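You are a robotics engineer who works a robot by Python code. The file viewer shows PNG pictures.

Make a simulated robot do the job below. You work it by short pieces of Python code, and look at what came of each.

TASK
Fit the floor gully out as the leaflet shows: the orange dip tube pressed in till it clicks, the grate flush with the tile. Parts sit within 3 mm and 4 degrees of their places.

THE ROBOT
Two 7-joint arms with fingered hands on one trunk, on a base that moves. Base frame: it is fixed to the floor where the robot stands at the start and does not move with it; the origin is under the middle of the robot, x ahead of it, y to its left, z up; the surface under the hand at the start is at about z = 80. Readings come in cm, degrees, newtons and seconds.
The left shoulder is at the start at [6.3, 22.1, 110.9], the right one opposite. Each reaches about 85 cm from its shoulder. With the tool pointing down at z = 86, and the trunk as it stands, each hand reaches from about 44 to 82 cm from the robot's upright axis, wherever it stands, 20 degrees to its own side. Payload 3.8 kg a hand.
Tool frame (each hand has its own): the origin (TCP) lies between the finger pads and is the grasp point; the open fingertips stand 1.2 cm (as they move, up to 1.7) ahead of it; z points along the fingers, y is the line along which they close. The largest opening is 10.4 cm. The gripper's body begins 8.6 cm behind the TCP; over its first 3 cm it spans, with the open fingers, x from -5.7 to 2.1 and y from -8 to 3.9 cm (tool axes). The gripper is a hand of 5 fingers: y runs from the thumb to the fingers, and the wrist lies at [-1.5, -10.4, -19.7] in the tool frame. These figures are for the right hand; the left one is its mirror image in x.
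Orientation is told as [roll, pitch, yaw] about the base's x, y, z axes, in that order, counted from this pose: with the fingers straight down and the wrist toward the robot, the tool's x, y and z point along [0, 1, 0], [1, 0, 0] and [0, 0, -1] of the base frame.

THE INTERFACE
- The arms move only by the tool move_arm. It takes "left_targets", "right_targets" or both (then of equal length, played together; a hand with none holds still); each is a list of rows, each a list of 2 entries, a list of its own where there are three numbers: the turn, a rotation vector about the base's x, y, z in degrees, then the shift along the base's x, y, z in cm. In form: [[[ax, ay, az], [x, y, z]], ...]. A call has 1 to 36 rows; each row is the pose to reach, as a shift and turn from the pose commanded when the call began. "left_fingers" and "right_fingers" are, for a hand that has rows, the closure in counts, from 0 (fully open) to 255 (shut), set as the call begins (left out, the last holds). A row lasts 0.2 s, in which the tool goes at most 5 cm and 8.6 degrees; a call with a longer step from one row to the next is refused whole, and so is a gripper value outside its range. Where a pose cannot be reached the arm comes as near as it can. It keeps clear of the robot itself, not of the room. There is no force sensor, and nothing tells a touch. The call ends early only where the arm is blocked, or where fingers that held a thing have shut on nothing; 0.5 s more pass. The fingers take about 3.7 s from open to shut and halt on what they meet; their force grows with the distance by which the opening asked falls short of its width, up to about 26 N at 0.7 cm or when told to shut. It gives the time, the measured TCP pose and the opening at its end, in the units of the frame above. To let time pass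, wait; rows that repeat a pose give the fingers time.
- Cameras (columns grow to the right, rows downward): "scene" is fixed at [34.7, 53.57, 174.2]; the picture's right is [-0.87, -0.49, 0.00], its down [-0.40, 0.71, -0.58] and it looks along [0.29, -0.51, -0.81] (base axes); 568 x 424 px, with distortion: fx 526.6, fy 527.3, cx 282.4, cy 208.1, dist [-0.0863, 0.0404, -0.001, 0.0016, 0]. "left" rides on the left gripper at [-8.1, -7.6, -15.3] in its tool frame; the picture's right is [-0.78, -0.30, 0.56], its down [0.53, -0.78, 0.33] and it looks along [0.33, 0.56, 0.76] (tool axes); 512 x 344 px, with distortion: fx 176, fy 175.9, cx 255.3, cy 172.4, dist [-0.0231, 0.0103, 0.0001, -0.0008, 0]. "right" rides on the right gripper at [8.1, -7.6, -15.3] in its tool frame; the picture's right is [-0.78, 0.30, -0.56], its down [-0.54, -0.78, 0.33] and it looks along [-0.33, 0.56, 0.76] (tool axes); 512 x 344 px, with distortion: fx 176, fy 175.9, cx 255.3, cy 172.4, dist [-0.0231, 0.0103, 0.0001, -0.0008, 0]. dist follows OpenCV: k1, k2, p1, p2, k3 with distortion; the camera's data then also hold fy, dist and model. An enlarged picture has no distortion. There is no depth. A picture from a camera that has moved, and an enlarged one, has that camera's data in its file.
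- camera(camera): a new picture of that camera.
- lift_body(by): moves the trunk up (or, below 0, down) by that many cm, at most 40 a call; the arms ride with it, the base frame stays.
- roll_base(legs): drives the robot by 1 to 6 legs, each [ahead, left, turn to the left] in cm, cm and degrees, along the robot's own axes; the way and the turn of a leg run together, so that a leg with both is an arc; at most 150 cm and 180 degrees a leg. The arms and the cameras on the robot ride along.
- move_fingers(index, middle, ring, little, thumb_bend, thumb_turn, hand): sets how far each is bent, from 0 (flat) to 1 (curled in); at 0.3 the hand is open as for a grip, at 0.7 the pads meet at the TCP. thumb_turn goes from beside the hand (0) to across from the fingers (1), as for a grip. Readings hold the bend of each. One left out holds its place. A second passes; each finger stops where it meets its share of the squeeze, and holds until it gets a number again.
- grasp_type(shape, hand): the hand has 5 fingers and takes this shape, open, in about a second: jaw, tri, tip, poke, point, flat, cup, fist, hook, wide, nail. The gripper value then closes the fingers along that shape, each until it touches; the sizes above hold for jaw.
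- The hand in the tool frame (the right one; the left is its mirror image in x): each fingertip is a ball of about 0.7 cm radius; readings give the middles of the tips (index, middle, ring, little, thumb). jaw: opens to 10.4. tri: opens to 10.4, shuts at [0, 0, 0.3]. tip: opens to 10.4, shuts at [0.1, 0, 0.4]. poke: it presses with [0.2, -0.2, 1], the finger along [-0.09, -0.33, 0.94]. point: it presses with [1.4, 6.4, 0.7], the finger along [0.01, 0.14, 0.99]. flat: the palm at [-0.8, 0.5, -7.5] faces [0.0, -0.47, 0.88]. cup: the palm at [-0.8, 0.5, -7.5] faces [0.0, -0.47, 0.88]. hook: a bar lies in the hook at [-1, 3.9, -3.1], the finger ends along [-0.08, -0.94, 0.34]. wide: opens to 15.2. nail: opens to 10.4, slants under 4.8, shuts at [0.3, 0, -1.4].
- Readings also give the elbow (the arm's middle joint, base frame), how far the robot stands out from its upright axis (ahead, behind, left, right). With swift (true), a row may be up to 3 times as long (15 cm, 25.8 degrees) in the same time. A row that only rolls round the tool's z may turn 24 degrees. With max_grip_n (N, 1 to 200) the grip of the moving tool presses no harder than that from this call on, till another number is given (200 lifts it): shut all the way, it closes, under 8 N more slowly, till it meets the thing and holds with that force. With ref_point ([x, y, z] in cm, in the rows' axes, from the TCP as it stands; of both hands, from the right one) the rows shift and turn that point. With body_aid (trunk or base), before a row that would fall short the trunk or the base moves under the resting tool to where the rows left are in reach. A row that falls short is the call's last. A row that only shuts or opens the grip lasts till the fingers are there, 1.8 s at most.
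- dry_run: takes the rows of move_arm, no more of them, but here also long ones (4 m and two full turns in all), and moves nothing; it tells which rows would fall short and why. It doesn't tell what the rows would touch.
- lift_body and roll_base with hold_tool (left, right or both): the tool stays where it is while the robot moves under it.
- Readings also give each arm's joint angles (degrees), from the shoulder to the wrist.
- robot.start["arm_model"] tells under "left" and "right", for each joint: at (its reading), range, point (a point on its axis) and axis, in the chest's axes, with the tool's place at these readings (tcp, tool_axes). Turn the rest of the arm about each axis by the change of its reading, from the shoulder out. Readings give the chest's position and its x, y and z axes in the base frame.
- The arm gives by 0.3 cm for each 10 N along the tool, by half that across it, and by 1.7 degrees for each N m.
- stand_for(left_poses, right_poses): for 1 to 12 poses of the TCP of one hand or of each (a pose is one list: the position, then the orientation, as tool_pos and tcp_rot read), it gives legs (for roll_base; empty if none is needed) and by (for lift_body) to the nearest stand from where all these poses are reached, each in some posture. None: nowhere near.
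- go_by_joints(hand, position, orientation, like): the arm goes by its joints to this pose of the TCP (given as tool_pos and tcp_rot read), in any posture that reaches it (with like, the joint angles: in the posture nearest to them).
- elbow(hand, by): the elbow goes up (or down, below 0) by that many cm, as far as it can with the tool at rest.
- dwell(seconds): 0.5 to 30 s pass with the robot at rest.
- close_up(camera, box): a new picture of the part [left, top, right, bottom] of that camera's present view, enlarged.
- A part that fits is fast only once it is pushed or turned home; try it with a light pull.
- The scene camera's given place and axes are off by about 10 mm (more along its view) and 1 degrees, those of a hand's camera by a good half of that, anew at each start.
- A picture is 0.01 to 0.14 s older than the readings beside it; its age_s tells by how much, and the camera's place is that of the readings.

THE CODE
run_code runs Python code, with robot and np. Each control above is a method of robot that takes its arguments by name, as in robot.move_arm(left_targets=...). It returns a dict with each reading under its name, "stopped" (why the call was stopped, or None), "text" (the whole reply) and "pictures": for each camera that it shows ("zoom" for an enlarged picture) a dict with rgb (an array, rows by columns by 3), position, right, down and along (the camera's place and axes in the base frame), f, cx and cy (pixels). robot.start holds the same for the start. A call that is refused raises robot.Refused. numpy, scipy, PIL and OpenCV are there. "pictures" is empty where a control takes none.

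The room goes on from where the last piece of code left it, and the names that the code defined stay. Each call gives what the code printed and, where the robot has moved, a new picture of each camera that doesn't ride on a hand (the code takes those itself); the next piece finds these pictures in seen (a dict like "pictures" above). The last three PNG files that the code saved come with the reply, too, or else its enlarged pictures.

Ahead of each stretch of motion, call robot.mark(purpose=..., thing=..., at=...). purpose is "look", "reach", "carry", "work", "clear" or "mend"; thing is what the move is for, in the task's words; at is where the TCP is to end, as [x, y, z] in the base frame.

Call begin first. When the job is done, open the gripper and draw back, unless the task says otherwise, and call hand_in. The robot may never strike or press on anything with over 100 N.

Request:
begin()

```text
The code runs in /workdir/runs/start0.
clock: 0.0
left_tool_pos: [44.32, 18.15, 119.08]
left_tcp_rot: [-0.1, 0.0, 0.0]
left_opening: 10.37
left_shape: jaw
left_bend: [0.3, 0.3, 0.3, 0.3, 0.3, 0.97]
left_fingertips: [[-0.56, 5.75, 0.3], [1.12, 5.91, 0.4], [2.8, 5.98, 0.03], [4.24, 5.72, -1.93], [0.07, -5.84, 0.15]]
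left_joint angles: [110.9, 48.6, -48.7, 112.6, 80.8, -115.2, 55.6]
left_elbow: [26.62, 42.33, 116.5]
right_tool_pos: [44.96, -21.86, 116.29]
right_tcp_rot: [0.1, 0.0, 0.0]
right_opening: 10.39
right_shape: jaw
right_bend: [0.3, 0.3, 0.3, 0.3, 0.3, 0.97]
right_fingertips: [[0.64, 5.76, 0.32], [-1.11, 5.95, 0.45], [-2.79, 5.88, -0.03], [-4.31, 5.71, -1.92], [0.06, -5.93, 0.24]]
right_joint angles: [5.0, 125.5, 40.7, 116.6, 110.0, -72.4, 47.4]
right_elbow: [10.69, -44.95, 129.09]
trunk travel left (down, up): [-19.0, 26.6]
robot x, y, heading: [-0.11, -0.01, 0.1]
stands out: [52.5, 32.3, 50.4, 52.7]
chest position: [2.4, -0.09, 111.64]
chest axes: [[0.9827, 0.0, -0.185], [0.0, 1.0, 0.0], [0.185, 0.0, 0.9827]]
at 0 s; pictures: scene
```

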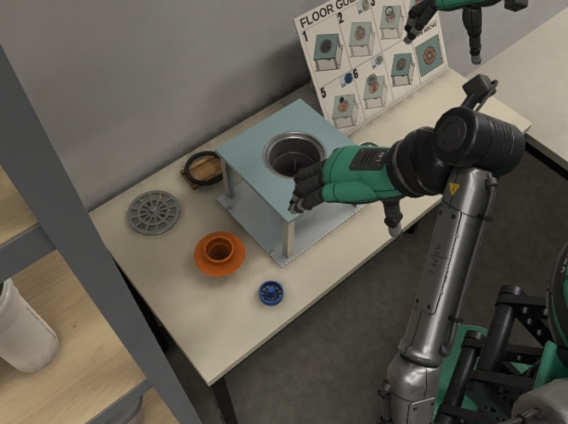

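```python
from PIL import Image
import json
def save(p,name):
    Image.fromarray(np.asarray(p['rgb']).astype('uint8')).save(name)
print(robot.start.keys())
print(robot.start['arm_model'])
r=robot.close_up(camera='scene',box=[285,0,465,135])
print(r['text'])
z=r['pictures']['zoom']
print({k:v for k,v in z.items() if k!='rgb'}, z['rgb'].shape)
save(z,'leaf.png')
for c in ['left','right']:
    r=robot.camera(camera=c)
    print({k:v for k,v in r['pictures'][c].items() if k!='rgb'})
    save(r['pictures'][c],c+'.png')
```

```text
dict_keys(['stopped', 'text', 'clock', 'left_tool_pos', 'left_tcp_rot', 'left_opening', 'left_shape', 'left_bend', 'left_fingertips', 'left_joint angles', 'left_elbow', 'right_tool_pos', 'right_tcp_rot', 'right_opening', 'right_shape', 'right_bend', 'right_fingertips', 'right_joint angles', 'right_elbow', 'trunk travel left (down, up)', 'robot x, y, heading', 'stands out', 'chest position', 'chest axes', 'pictures', 'arm_model'])
{'left': {'at': [110.92, 48.59, -48.66, 112.59, 80.77, -115.17, 55.58], 'range': [[-66.0, 170.0], [-23.0, 147.0], [-147.0, 147.0], [2.0, 144.0], [-164.0, 164.0], [-115.0, 115.0], [-172.0, 172.0]], 'point': [[3.97, 15.21, 0.02], [3.97, 22.11, 0.02], [9.38, 28.68, 2.09], [22.87, 42.54, 9.34], [25.2, 36.19, 17.89], [25.88, 19.54, 32.72], [29.94, 19.54, 29.01]], 'axis': [[0.0, -1.0, 0.0], [-0.3574, 0.0, 0.934], [-0.6178, -0.75, -0.2364], [0.731, -0.437, -0.5241], [-0.0302, 0.7466, -0.6646], [-0.5556, -0.5653, -0.6098], [-0.7392, 0.0, 0.6735]], 'slides': [False, False, False, False, False, False, False], 'tcp': [39.79, 18.04, 15.26], 'tool_axes': [[0.0, 1.0, 0.0], [0.9827, 0.0, 0.185], [0.185, 0.0, -0.9827]]}, 'right': {'at': [4.96, 125.46, 40.65, 116.55, 110.01, -72.45, 47.41], 'range': [[-66.0, 170.0], [-23.0, 147.0], [-147.0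, 147.0], [2.0, 144.0], [-164.0, 164.0], [-115.0, 115.0], [-172.0, 172.0]], 'point': [[3.97, -15.21, 0.02], [3.97, -22.11, 0.02], [3.53, -29.25, 5.08], [4.6, -44.78, 18.66], [12.3, -39.06, 23.84], [26.97, -23.4, 29.94], [31.03, -23.4, 26.24]], 'axis': [[0.0, -1.0, 0.0], [-0.9962, 0.0, -0.0868], [-0.0503, -0.8146, 0.5779], [-0.7026, 0.4401, 0.5591], [0.6574, 0.7021, 0.2735], [0.4963, -0.6766, 0.544], [0.7389, 0.0001, -0.6738]], 'slides': [False, False, False, False, False, False, False], 'tcp': [40.87, -21.9, 12.48], 'tool_axes': [[-0.0003, 1.0, -0.0001], [0.9828, 0.0003, 0.1846], [0.1846, -0.0001, -0.9828]]}}
3.04 times; it has an f, cx and cy of its own
{'position': array([ 34.7 ,  53.57, 174.2 ]), 'right': array([-0.8724, -0.4888,  0.    ]), 'down': array([-0.3965,  0.7076, -0.5849]), 'along': array([ 0.2859, -0.5102, -0.8111]), 'f': 1599.3, 'cx': -2.3, 'cy': 643.0, 'age_s': 0.032} (421, 568, 3)
{'position': array([ 36.74,   9.79, 134.49]), 'right': array([-0.297 , -0.7754, -0.5573]), 'down': array([-0.7771,  0.5355, -0.3309]), 'along': array([ 0.5549,  0.3348, -0.7616]), 'f': 176.0, 'cx': 255.3, 'cy': 172.4, 'fy': 175.9, 'dist': array([-0.0231,  0.0103,  0.0001, -0.0008,  0.    ]), 'model': 'radial', 'age_s': 0.029}
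{'position': array([ 37.25, -13.88, 131.6 ]), 'right': array([ 0.2957, -0.7762,  0.5569]), 'down': array([-0.7767, -0.5347, -0.3329]), 'along': array([ 0.5562, -0.3342, -0.761 ]), 'f': 176.0, 'cx': 255.3, 'cy': 172.4, 'fy': 175.9, 'dist': array([-0.0231,  0.0103,  0.0001, -0.0008,  0.    ]), 'model': 'radial', 'age_s': 0.025}
at 0 s; pictures: leaf.png, left.png, right.png
```

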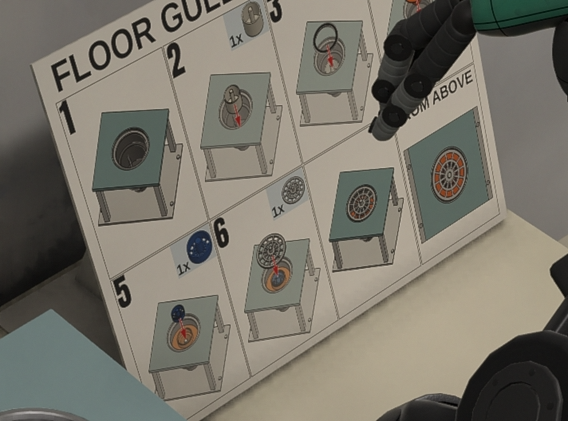

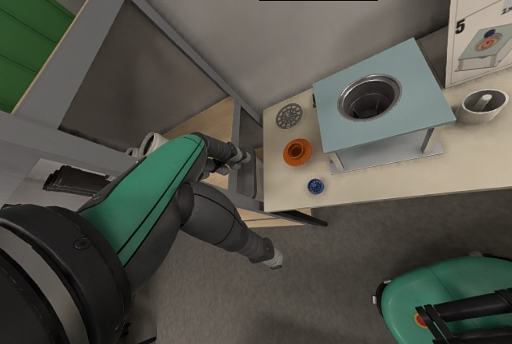

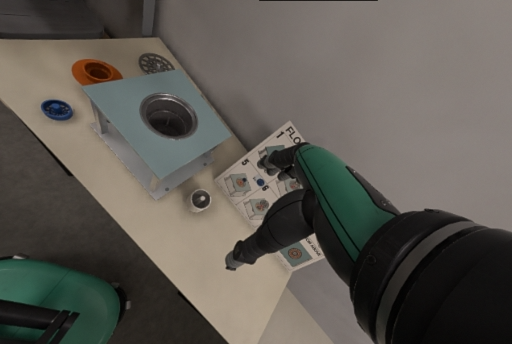

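```python
def zoom(cam,box,name=None,up=1):
    r=robot.close_up(camera=cam,box=box)
    z=r['pictures']['zoom']
    if name:
        im=Image.fromarray(np.asarray(z['rgb']).astype('uint8'))
        if up!=1: im=im.resize((int(im.width*up),int(im.height*up)),Image.LANCZOS)
        im.save(name)
    return z
zoom('scene',[295,5,390,76],'a.png',2)
zoom('scene',[355,0,450,71],'b.png',2)
zoom('scene',[315,55,410,126],'c.png',2)
```

```text
at 0 s; pictures: a.png, b.png, c.png
```

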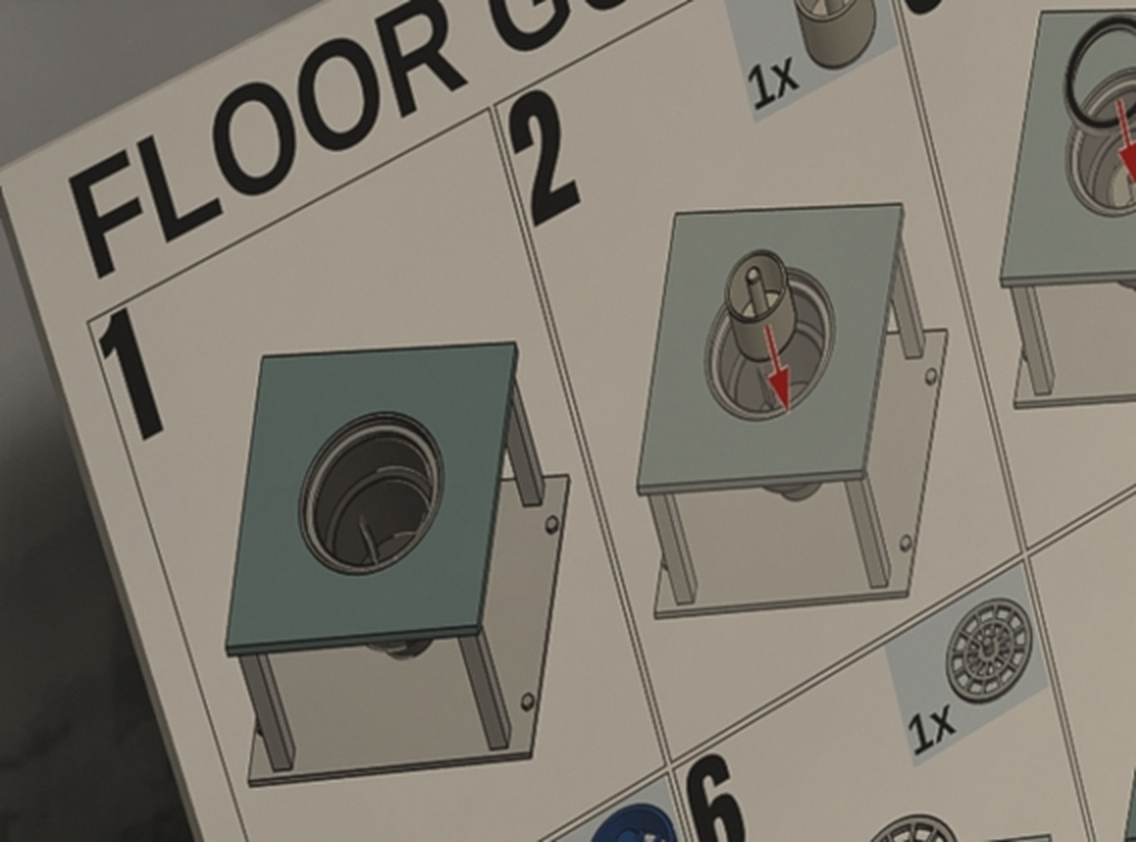

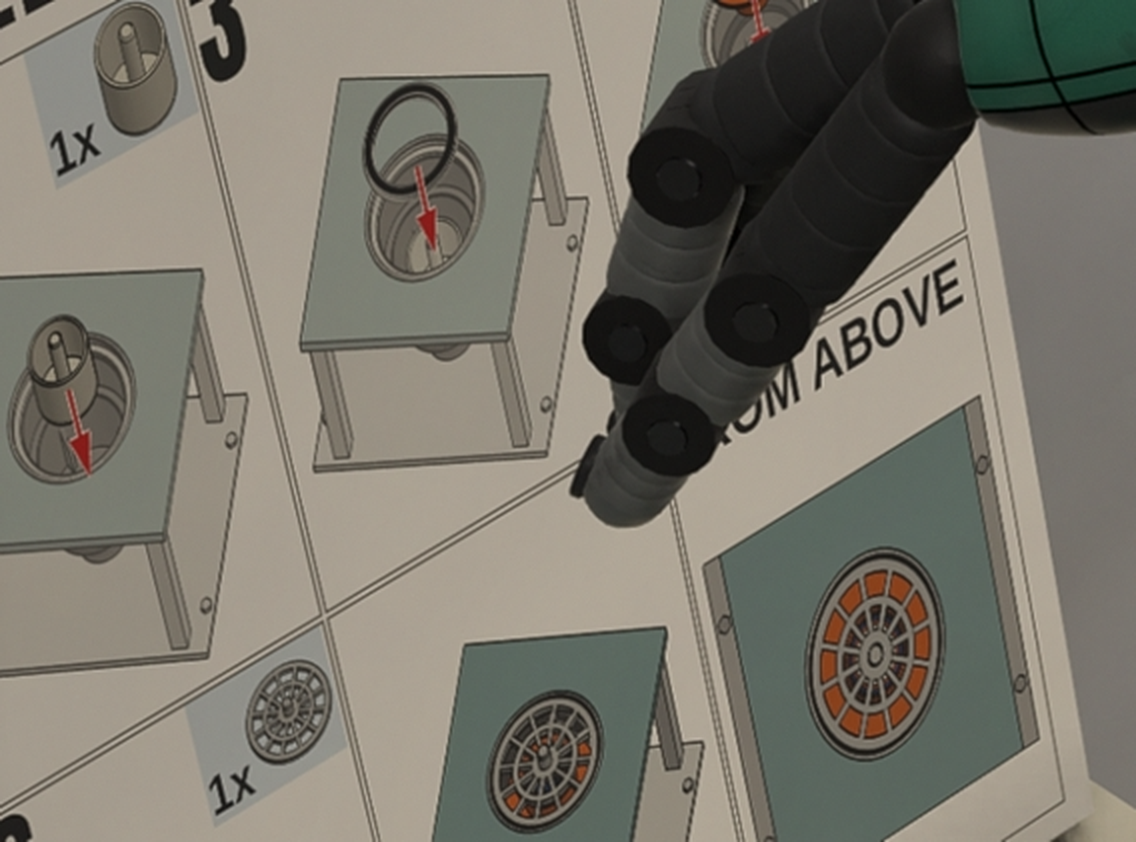

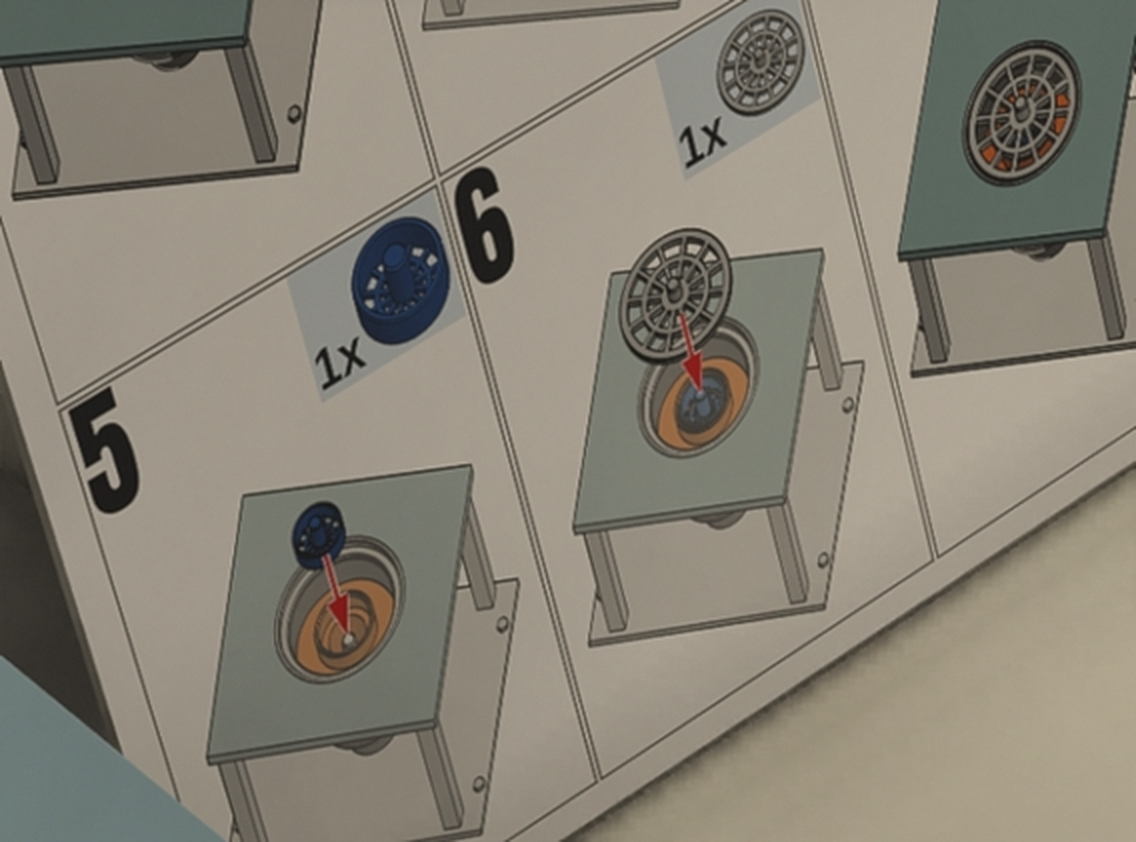

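```python
Z={}
Z['s_tube']=zoom('scene',[185,225,300,311],'a.png',2)
Z['s_ring']=zoom('scene',[115,145,245,242],'b.png',2)
Z['s_gul']=zoom('scene',[245,115,345,190],'c.png',2)
```

```text
at 0 s; pictures: a.png, b.png, c.png
```

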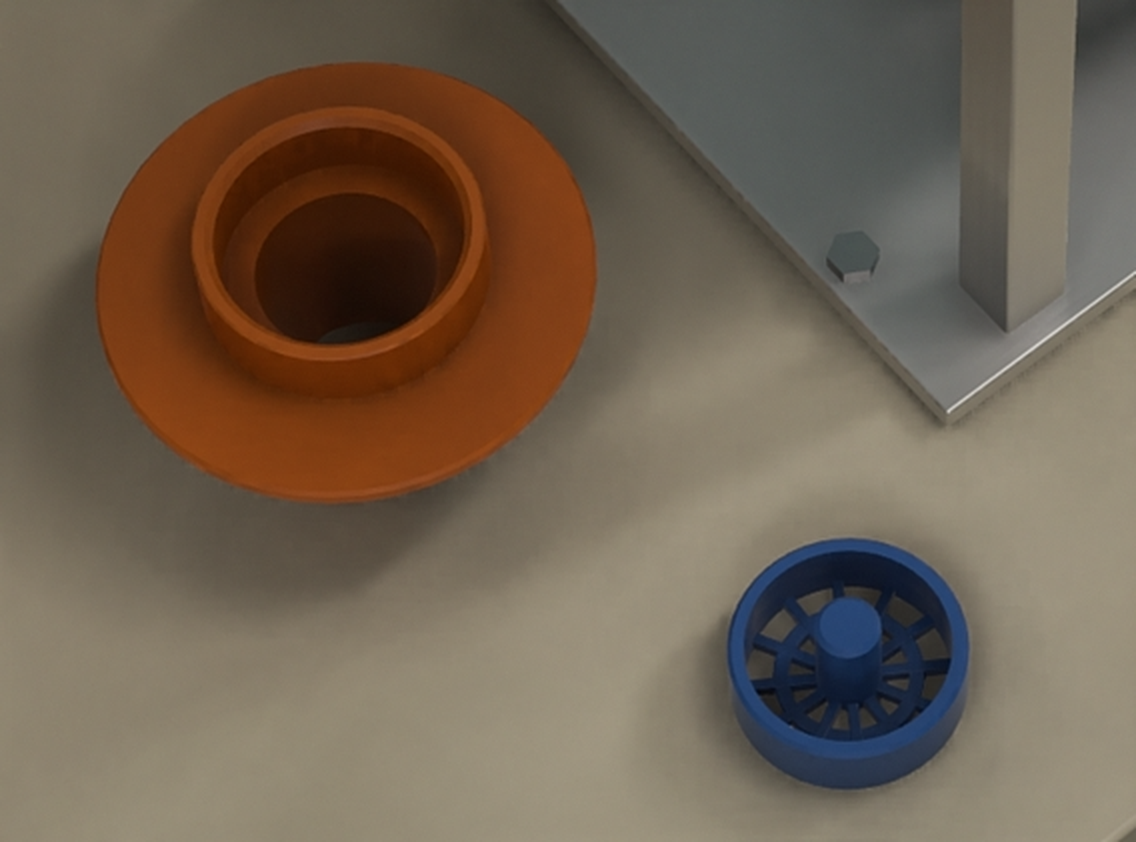

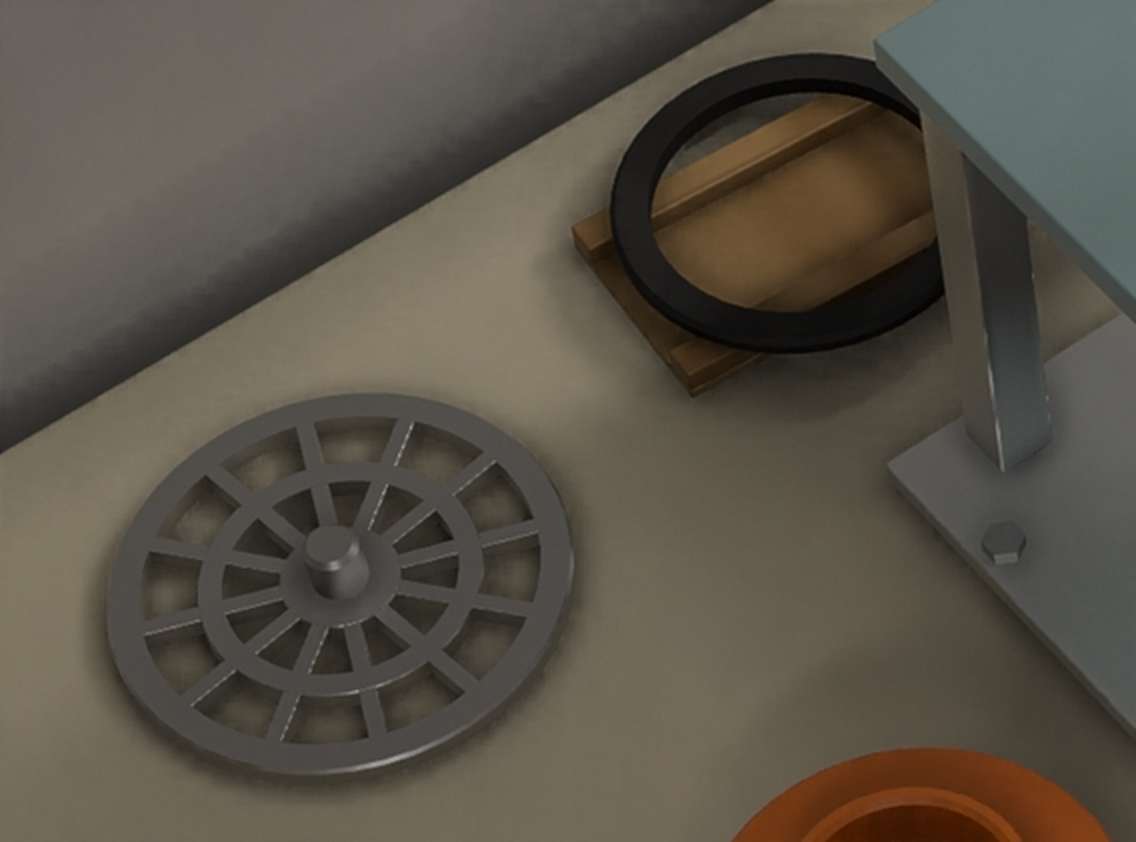

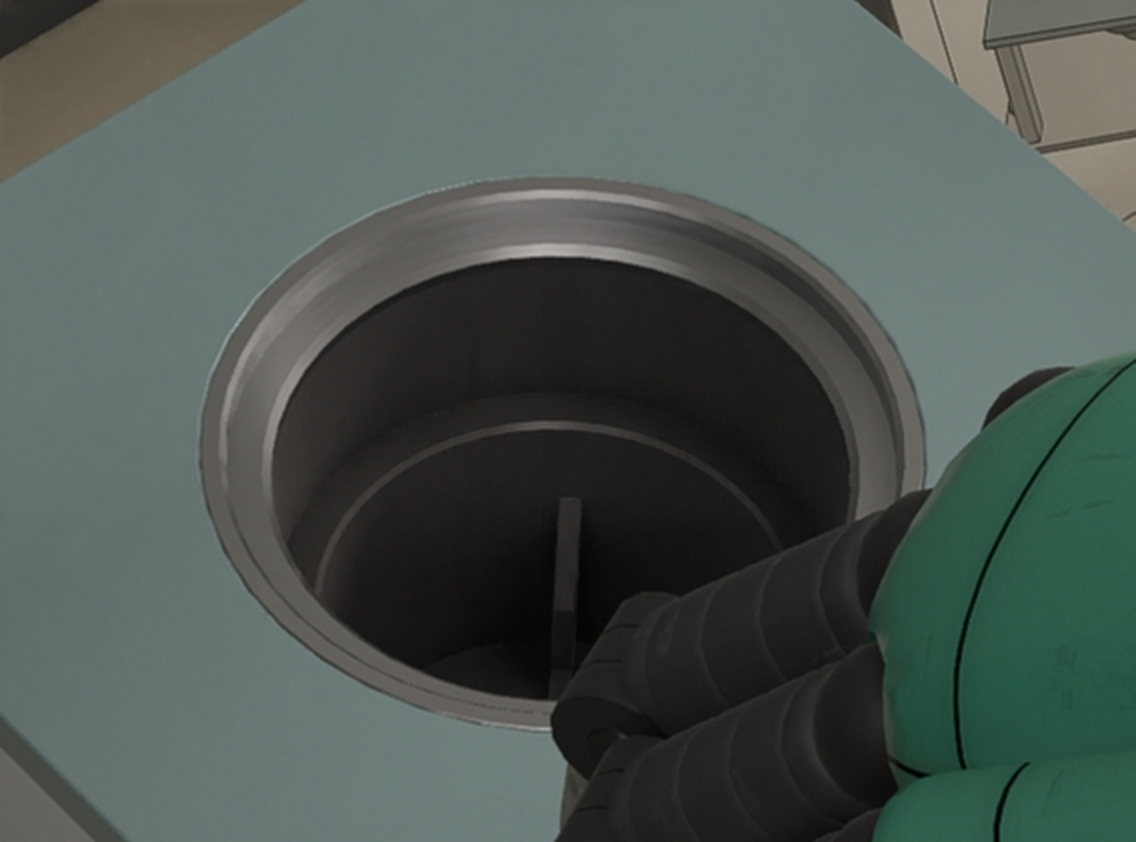

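```python
Z['l_gul']=zoom('left',[325,65,415,126],'a.png',2)
Z['l_parts']=zoom('left',[230,95,390,203],'b.png',2)
Z['l_cup']=zoom('left',[426,78,512,136],'c.png',2)
```

```text
at 0 s; pictures: a.png, b.png, c.png
```

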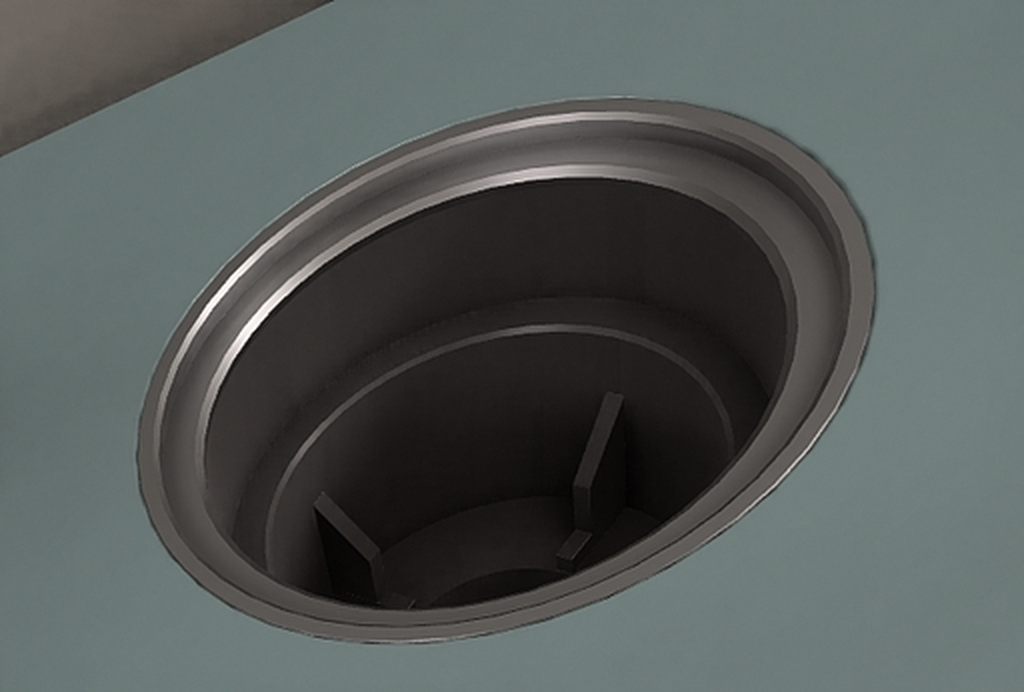

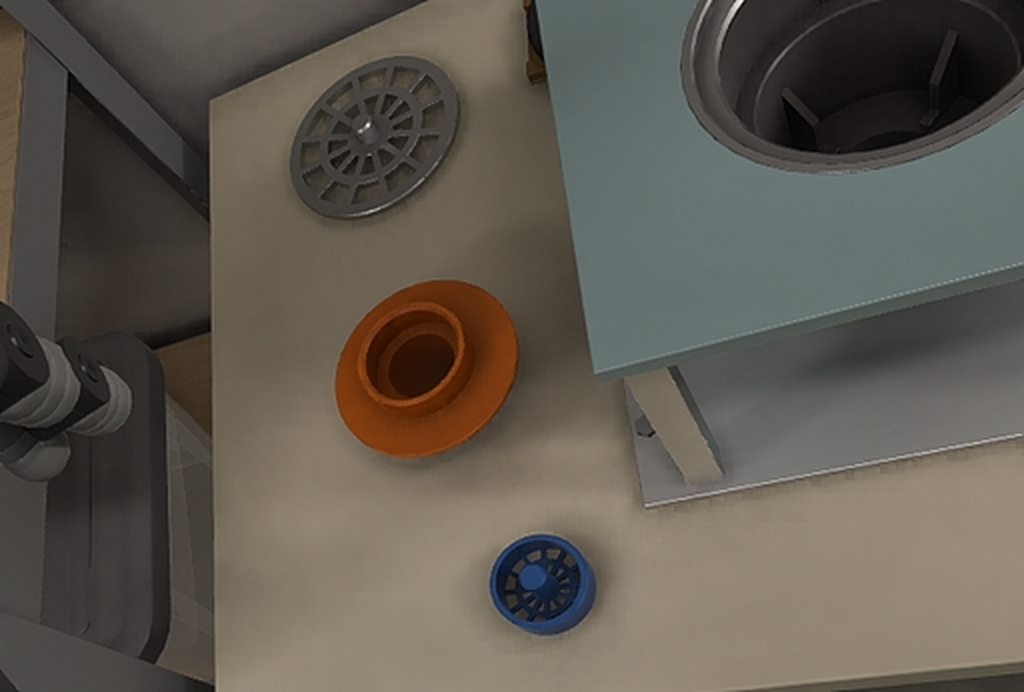

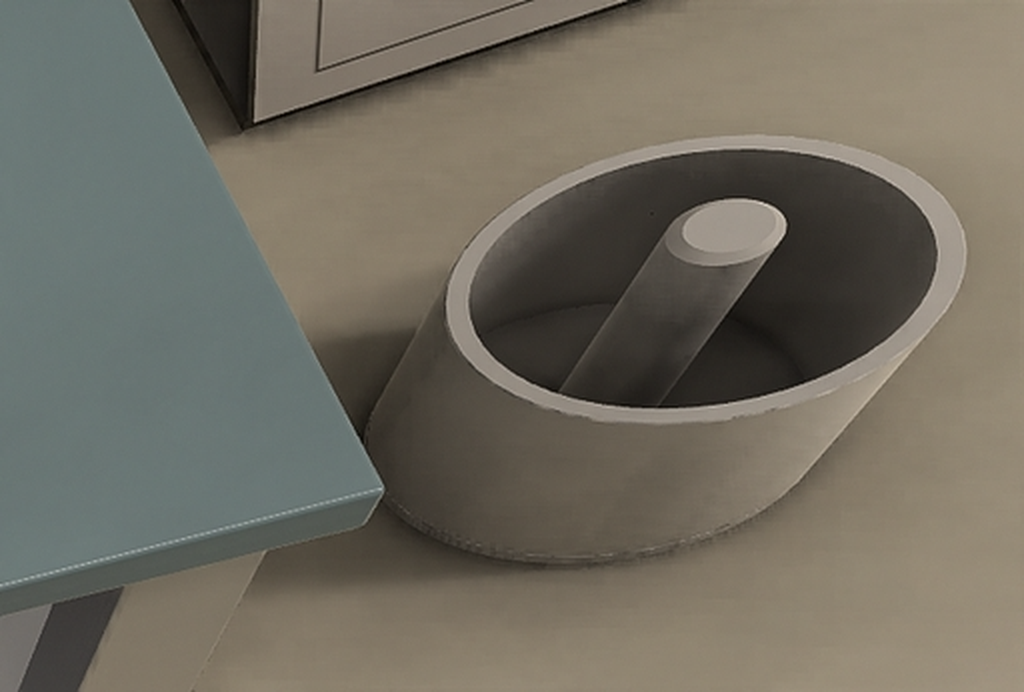

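```python
Z['r_gul']=zoom('right',[123,85,213,146],'a.png',2)
Z['r_parts']=zoom('right',[30,45,180,146],'b.png',2)
Z['r_cup']=zoom('right',[157,172,243,230],'c.png',2)
```

```text
at 0 s; pictures: a.png, b.png, c.png
```

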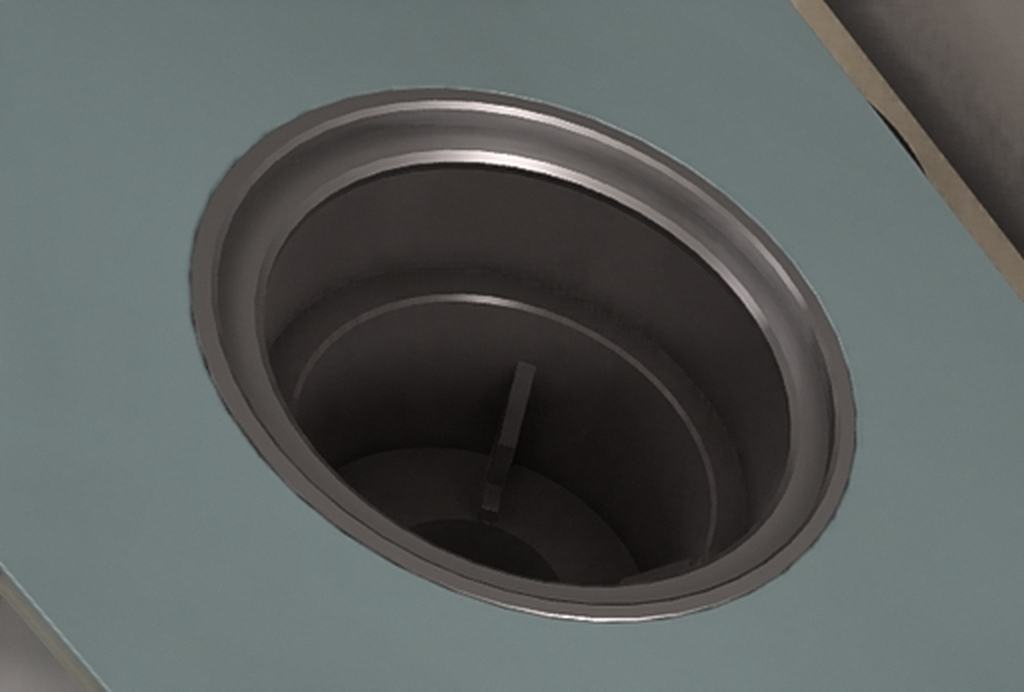

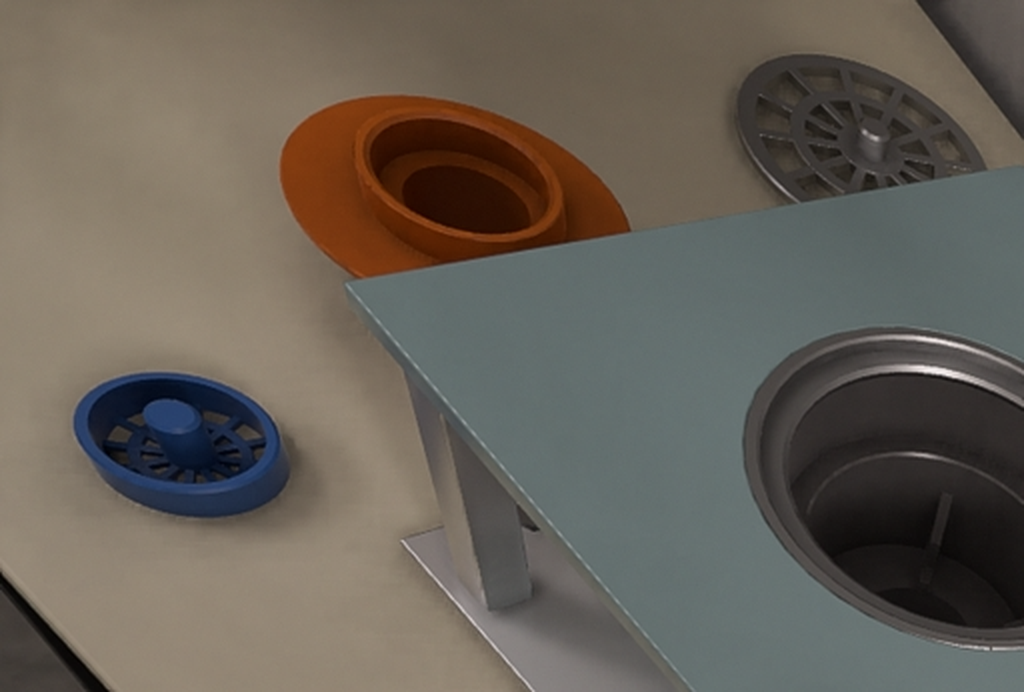

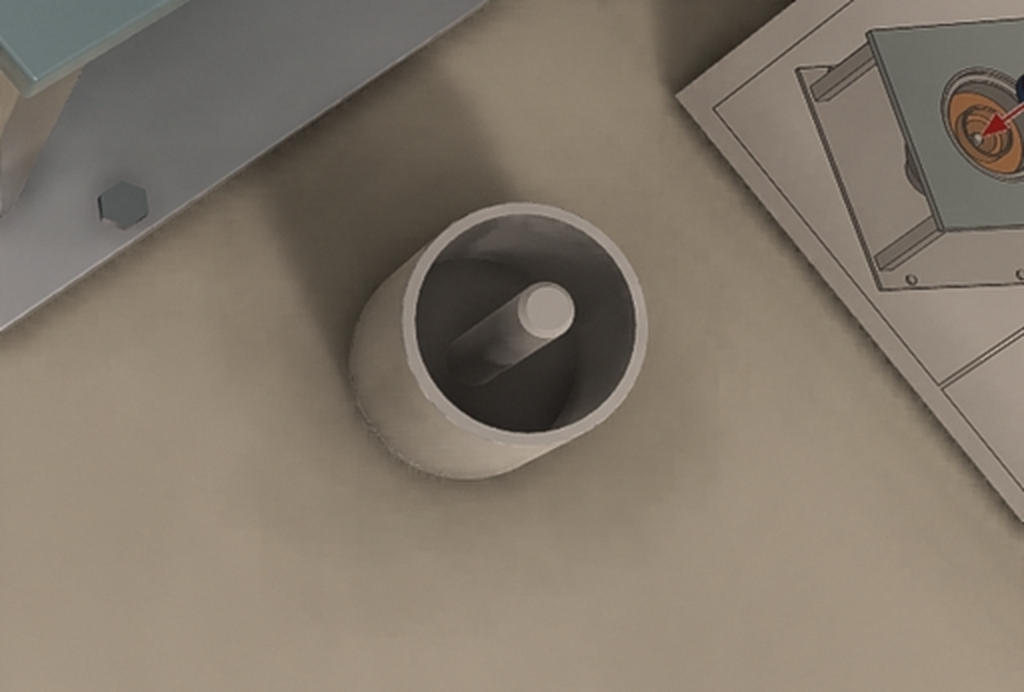

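```python
import cv2
from scipy.spatial.transform import Rotation as Rot
from scipy.optimize import least_squares
def camR(p): return np.array([p['right'],p['down'],p['along']],float)
def ray(p,u,v,up=1):
    u=(u+0.5)/up-0.5; v=(v+0.5)/up-0.5
    if 'dist' in p and p['dist'] is not None:
        K=np.array([[p['f'],0,p['cx']],[0,p.get('fy',p['f']),p['cy']],[0,0,1.]])
        x,y=cv2.undistortPoints(np.array([[[u,v]]],float),K,np.array(p['dist'],float)).ravel()
    else:
        x=(u-p['cx'])/p['f']; y=(v-p['cy'])/p['f']
    d=camR(p).T@np.array([x,y,1.]); return np.array(p['position'],float),d/np.linalg.norm(d)
def proj(p,X,up=1):
    X=np.atleast_2d(X); c=(X-np.array(p['position']))@camR(p).T
    x=c[:,0]/c[:,2]; y=c[:,1]/c[:,2]
    if 'dist' in p and p['dist'] is not None:
        k1,k2,p1,p2,k3=p['dist']; r2=x*x+y*y; s=1+k1*r2+k2*r2**2+k3*r2**3
        x,y=x*s+2*p1*x*y+p2*(r2+2*x*x), y*s+p1*(r2+2*y*y)+2*p2*x*y
    uv=np.stack([p['f']*x+p['cx'],p.get('fy',p['f'])*y+p['cy']],1)
    return (uv+0.5)*up-0.5
def tri(rays):
    A=np.zeros((3,3));b=np.zeros(3)
    for o,d in rays:
        M=np.eye(3)-np.outer(d,d);A+=M;b+=M@o
    X=np.linalg.solve(A,b)
    return X,[round(float(np.linalg.norm(np.cross(X-o,d))),2) for o,d in rays]
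def onz(p,u,v,z,up=1):
    o,d=ray(p,u,v,up); return o+d*(z-o[2])/d[2]
np.set_printoptions(precision=2,suppress=True,linewidth=150)
print('sieve post',tri([ray(Z['s_tube'],849,626,2),ray(Z['l_parts'],533,577,2),ray(Z['r_parts'],170,414,2)]))
print('sieve post LR',tri([ray(Z['l_parts'],533,577,2),ray(Z['r_parts'],170,414,2)]))
print('grate post',tri([ray(Z['s_ring'],330,545,2),ray(Z['l_parts'],363,125,2),ray(Z['r_parts'],874,126,2)]))
print('grate post LR',tri([ray(Z['l_parts'],363,125,2),ray(Z['r_parts'],874,126,2)]))
print('cup post',tri([ray(Z['l_cup'],729,227,2),ray(Z['r_cup'],548,310,2)]))
print('A',tri([ray(Z['l_parts'],594,373,2),ray(Z['r_parts'],346,283,2)]))
print('D',tri([ray(Z['l_cup'],383,488,2),ray(Z['r_cup'],30,78,2)]))
print('plate',tri([ray(Z['s_tube'],948,412,2),ray(Z['l_parts'],645,506,2),ray(Z['r_parts'],402,540,2)]))
print('tube top',tri([ray(Z['s_tube'],339,233,2),ray(Z['l_parts'],412,354,2),ray(Z['r_parts'],458,175,2)]))
print('gully',tri([ray(Z['s_gul'],563,453,2),ray(Z['l_gul'],506,370,2),ray(Z['r_gul'],523,355,2)]))
S0=robot.start['pictures']['scene']
print({k:v for k,v in S0.items() if k!='rgb'})
L0=robot.camera(camera='left')['pictures']['left']; R0=robot.camera(camera='right')['pictures']['right']
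for p,n in[(S0,'a'),(L0,'b'),(R0,'c')]:
    im=Image.fromarray(p['rgb']); im.resize((im.width*2,im.height*2),Image.LANCZOS).save(n+'.png')
```

```text
sieve post (array([57.74, 15.14, 83.93]), [1.39, 0.66, 1.1])
sieve post LR (array([57.82, 15.95, 81.97]), [0.43, 0.43])
grate post (array([89.57, 10.72, 82.51]), [1.86, 0.24, 1.62])
grate post LR (array([88.11, 10.84, 82.73]), [0.67, 0.67])
cup post (array([ 53.49, -21.99,  87.83]), [0.35, 0.35])
A (array([58.26,  8.69, 94.96]), [0.45, 0.45])
D (array([ 49.6 , -11.49,  96.23]), [0.29, 0.29])
plate (array([58.74,  9.29, 82.22]), [1.51, 0.66, 1.18])
tube top (array([69.49, 14.46, 87.66]), [1.66, 0.45, 1.4])
gully (array([63.89, -5.88, 96.84]), [2.18, 0.51, 1.67])
{'position': array([ 34.7 ,  53.57, 174.2 ]), 'right': array([-0.87, -0.49,  0.  ]), 'down': array([-0.4 ,  0.71, -0.58]), 'along': array([ 0.29, -0.51, -0.81]), 'f': 526.6, 'cx': 282.4, 'cy': 208.1, 'fy': 527.3, 'dist': array([-0.09,  0.04, -0.  ,  0.  ,  0.  ]), 'model': 'radial', 'age_s': 0.032}
at 0 s; pictures: a.png, b.png, c.png
```

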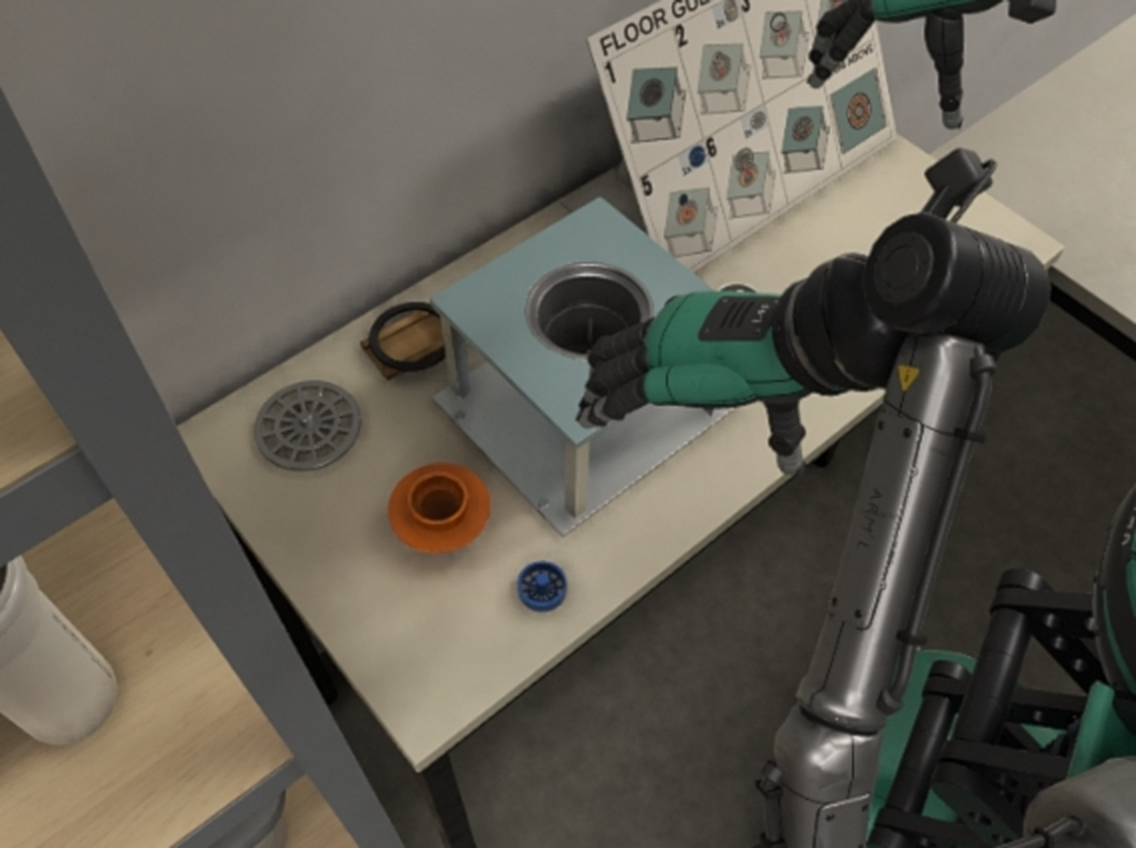

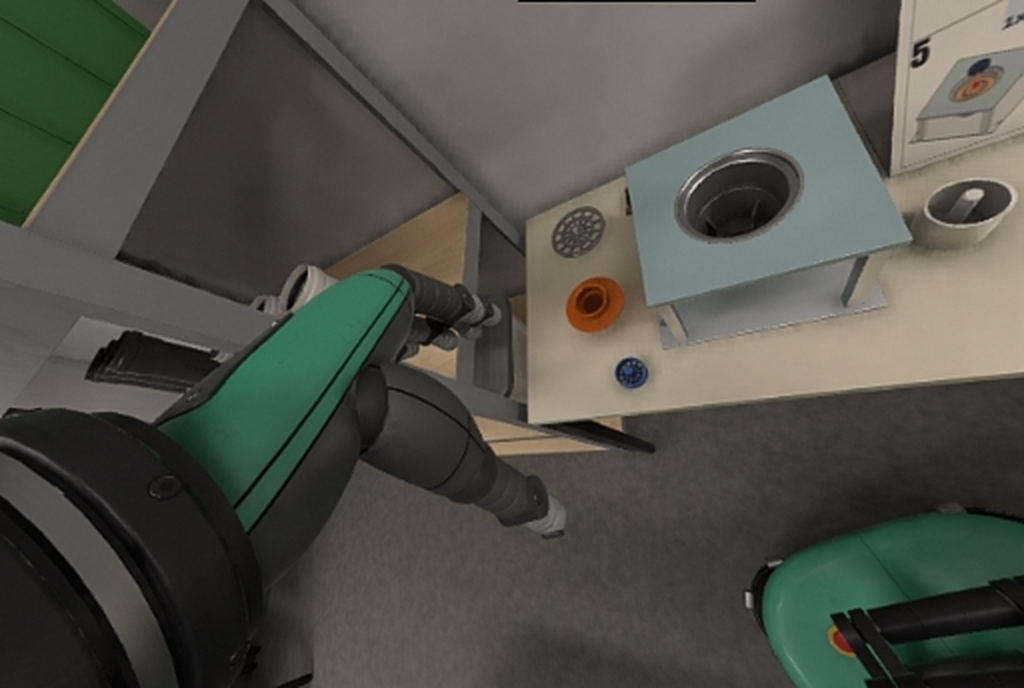

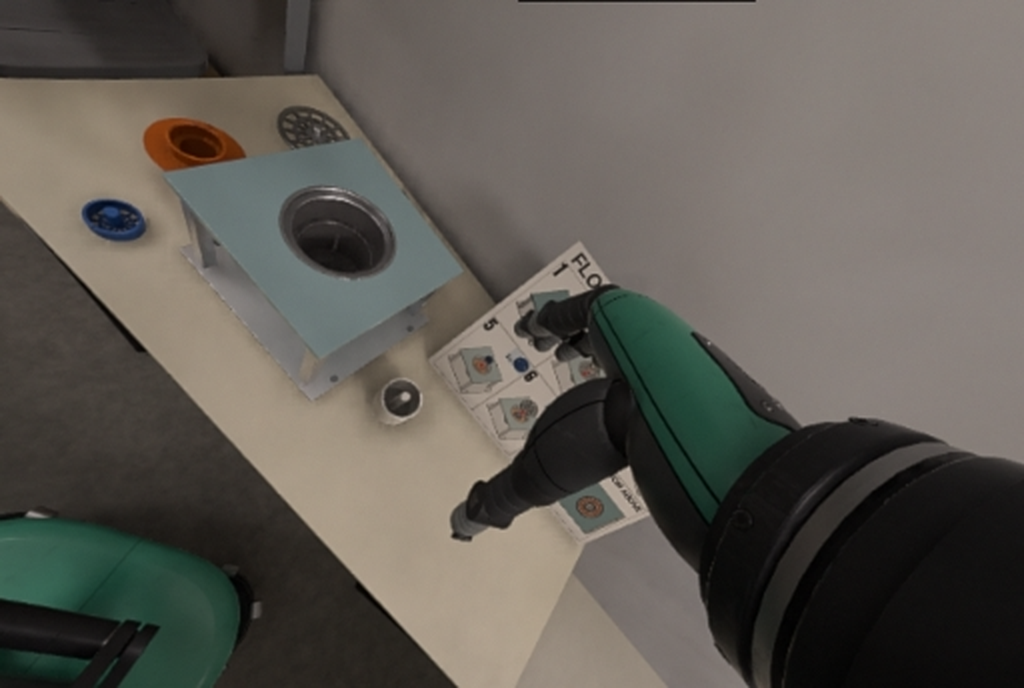

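```python
from PIL import ImageDraw
SZ={'scene':(568,424),'left':(512,344),'right':(512,344)}
def zoom_at(cam,u,v,k=6):
    W,H=SZ[cam]; w=W/k; h=H/k
    l=min(max(u-w/2,0),W-w); t=min(max(v-h/2,0),H-h)
    return zoom(cam,[float(l),float(t),float(l+w),float(t+h)])
PATCH={}
def montage(cam,full,pts,name,half=32,up=4,cols=4,tag='',gain=1.3):
    # pts: dict name->(u,v) in the full picture
    n=len(pts); s=2*half*up
    M=Image.new('RGB',(cols*s,((n+cols-1)//cols)*s))
    for i,(k,(u,v)) in enumerate(pts.items()):
        z=zoom_at(cam,u,v)
        o,d=ray(full,u,v); uu,vv=proj(z,o+d*50)[0]
        l=int(round(uu))-half; t=int(round(vv))-half
        im=Image.fromarray(np.clip(z['rgb']*gain,0,255).astype('uint8')).crop((l,t,l+2*half,t+2*half)).resize((s,s),Image.BICUBIC)
        dr=ImageDraw.Draw(im); dr.text((4,4),k,fill=(255,255,0)); dr.rectangle((0,0,s-1,s-1),outline=(255,255,255))
        ox,oy=(i%cols)*s,(i//cols)*s
        M.paste(im,(ox,oy)); PATCH[(tag,cam,k)]=dict(z=z,l=l,t=t,up=up,ox=ox,oy=oy)
    M.save(name)
h=lambda d:{k:(u/2-.25,v/2-.25) for k,(u,v) in d.items()}
montage('scene',S0,h(dict(A=(575,442),B=(431,299),C=(601,198),PA=(563,532),PB=(433,398),SA=(543,502),SB=(460,414),sieve=(542,578),grate=(306,415),T1=(177,427),T2=(418,766),T3=(1064,247),LF1=(588,38),LF3=(896,141),lthumb=(790,462),rthumb=(952,119))),'a.png')
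montage('left',L0,h(dict(A=(646,306),B=(626,168),C=(828,76),D=(913,239),PA=(662,348),PD=(887,305),sieve=(627,371),grate=(574,229),cup=(974,194),T1=(526,221),T2=(528,423),LF2=(891,177),lthumb=(550,520),lindex=(490,313))),'b.png')
montage('right',R0,h(dict(A=(164,174),B=(366,139),C=(462,271),D=(320,357),PA=(180,249),PD=(312,401),PC=(429,321),SD=(334,379),sieve=(112,212),grate=(316,127),cup=(405,396),T1=(317,75),LF1=(580,241),LF2=(428,360),LF3=(583,544),rthumb=(462,525))),'c.png')
```

```text
at 0 s; pictures: a.png, b.png, c.png
```

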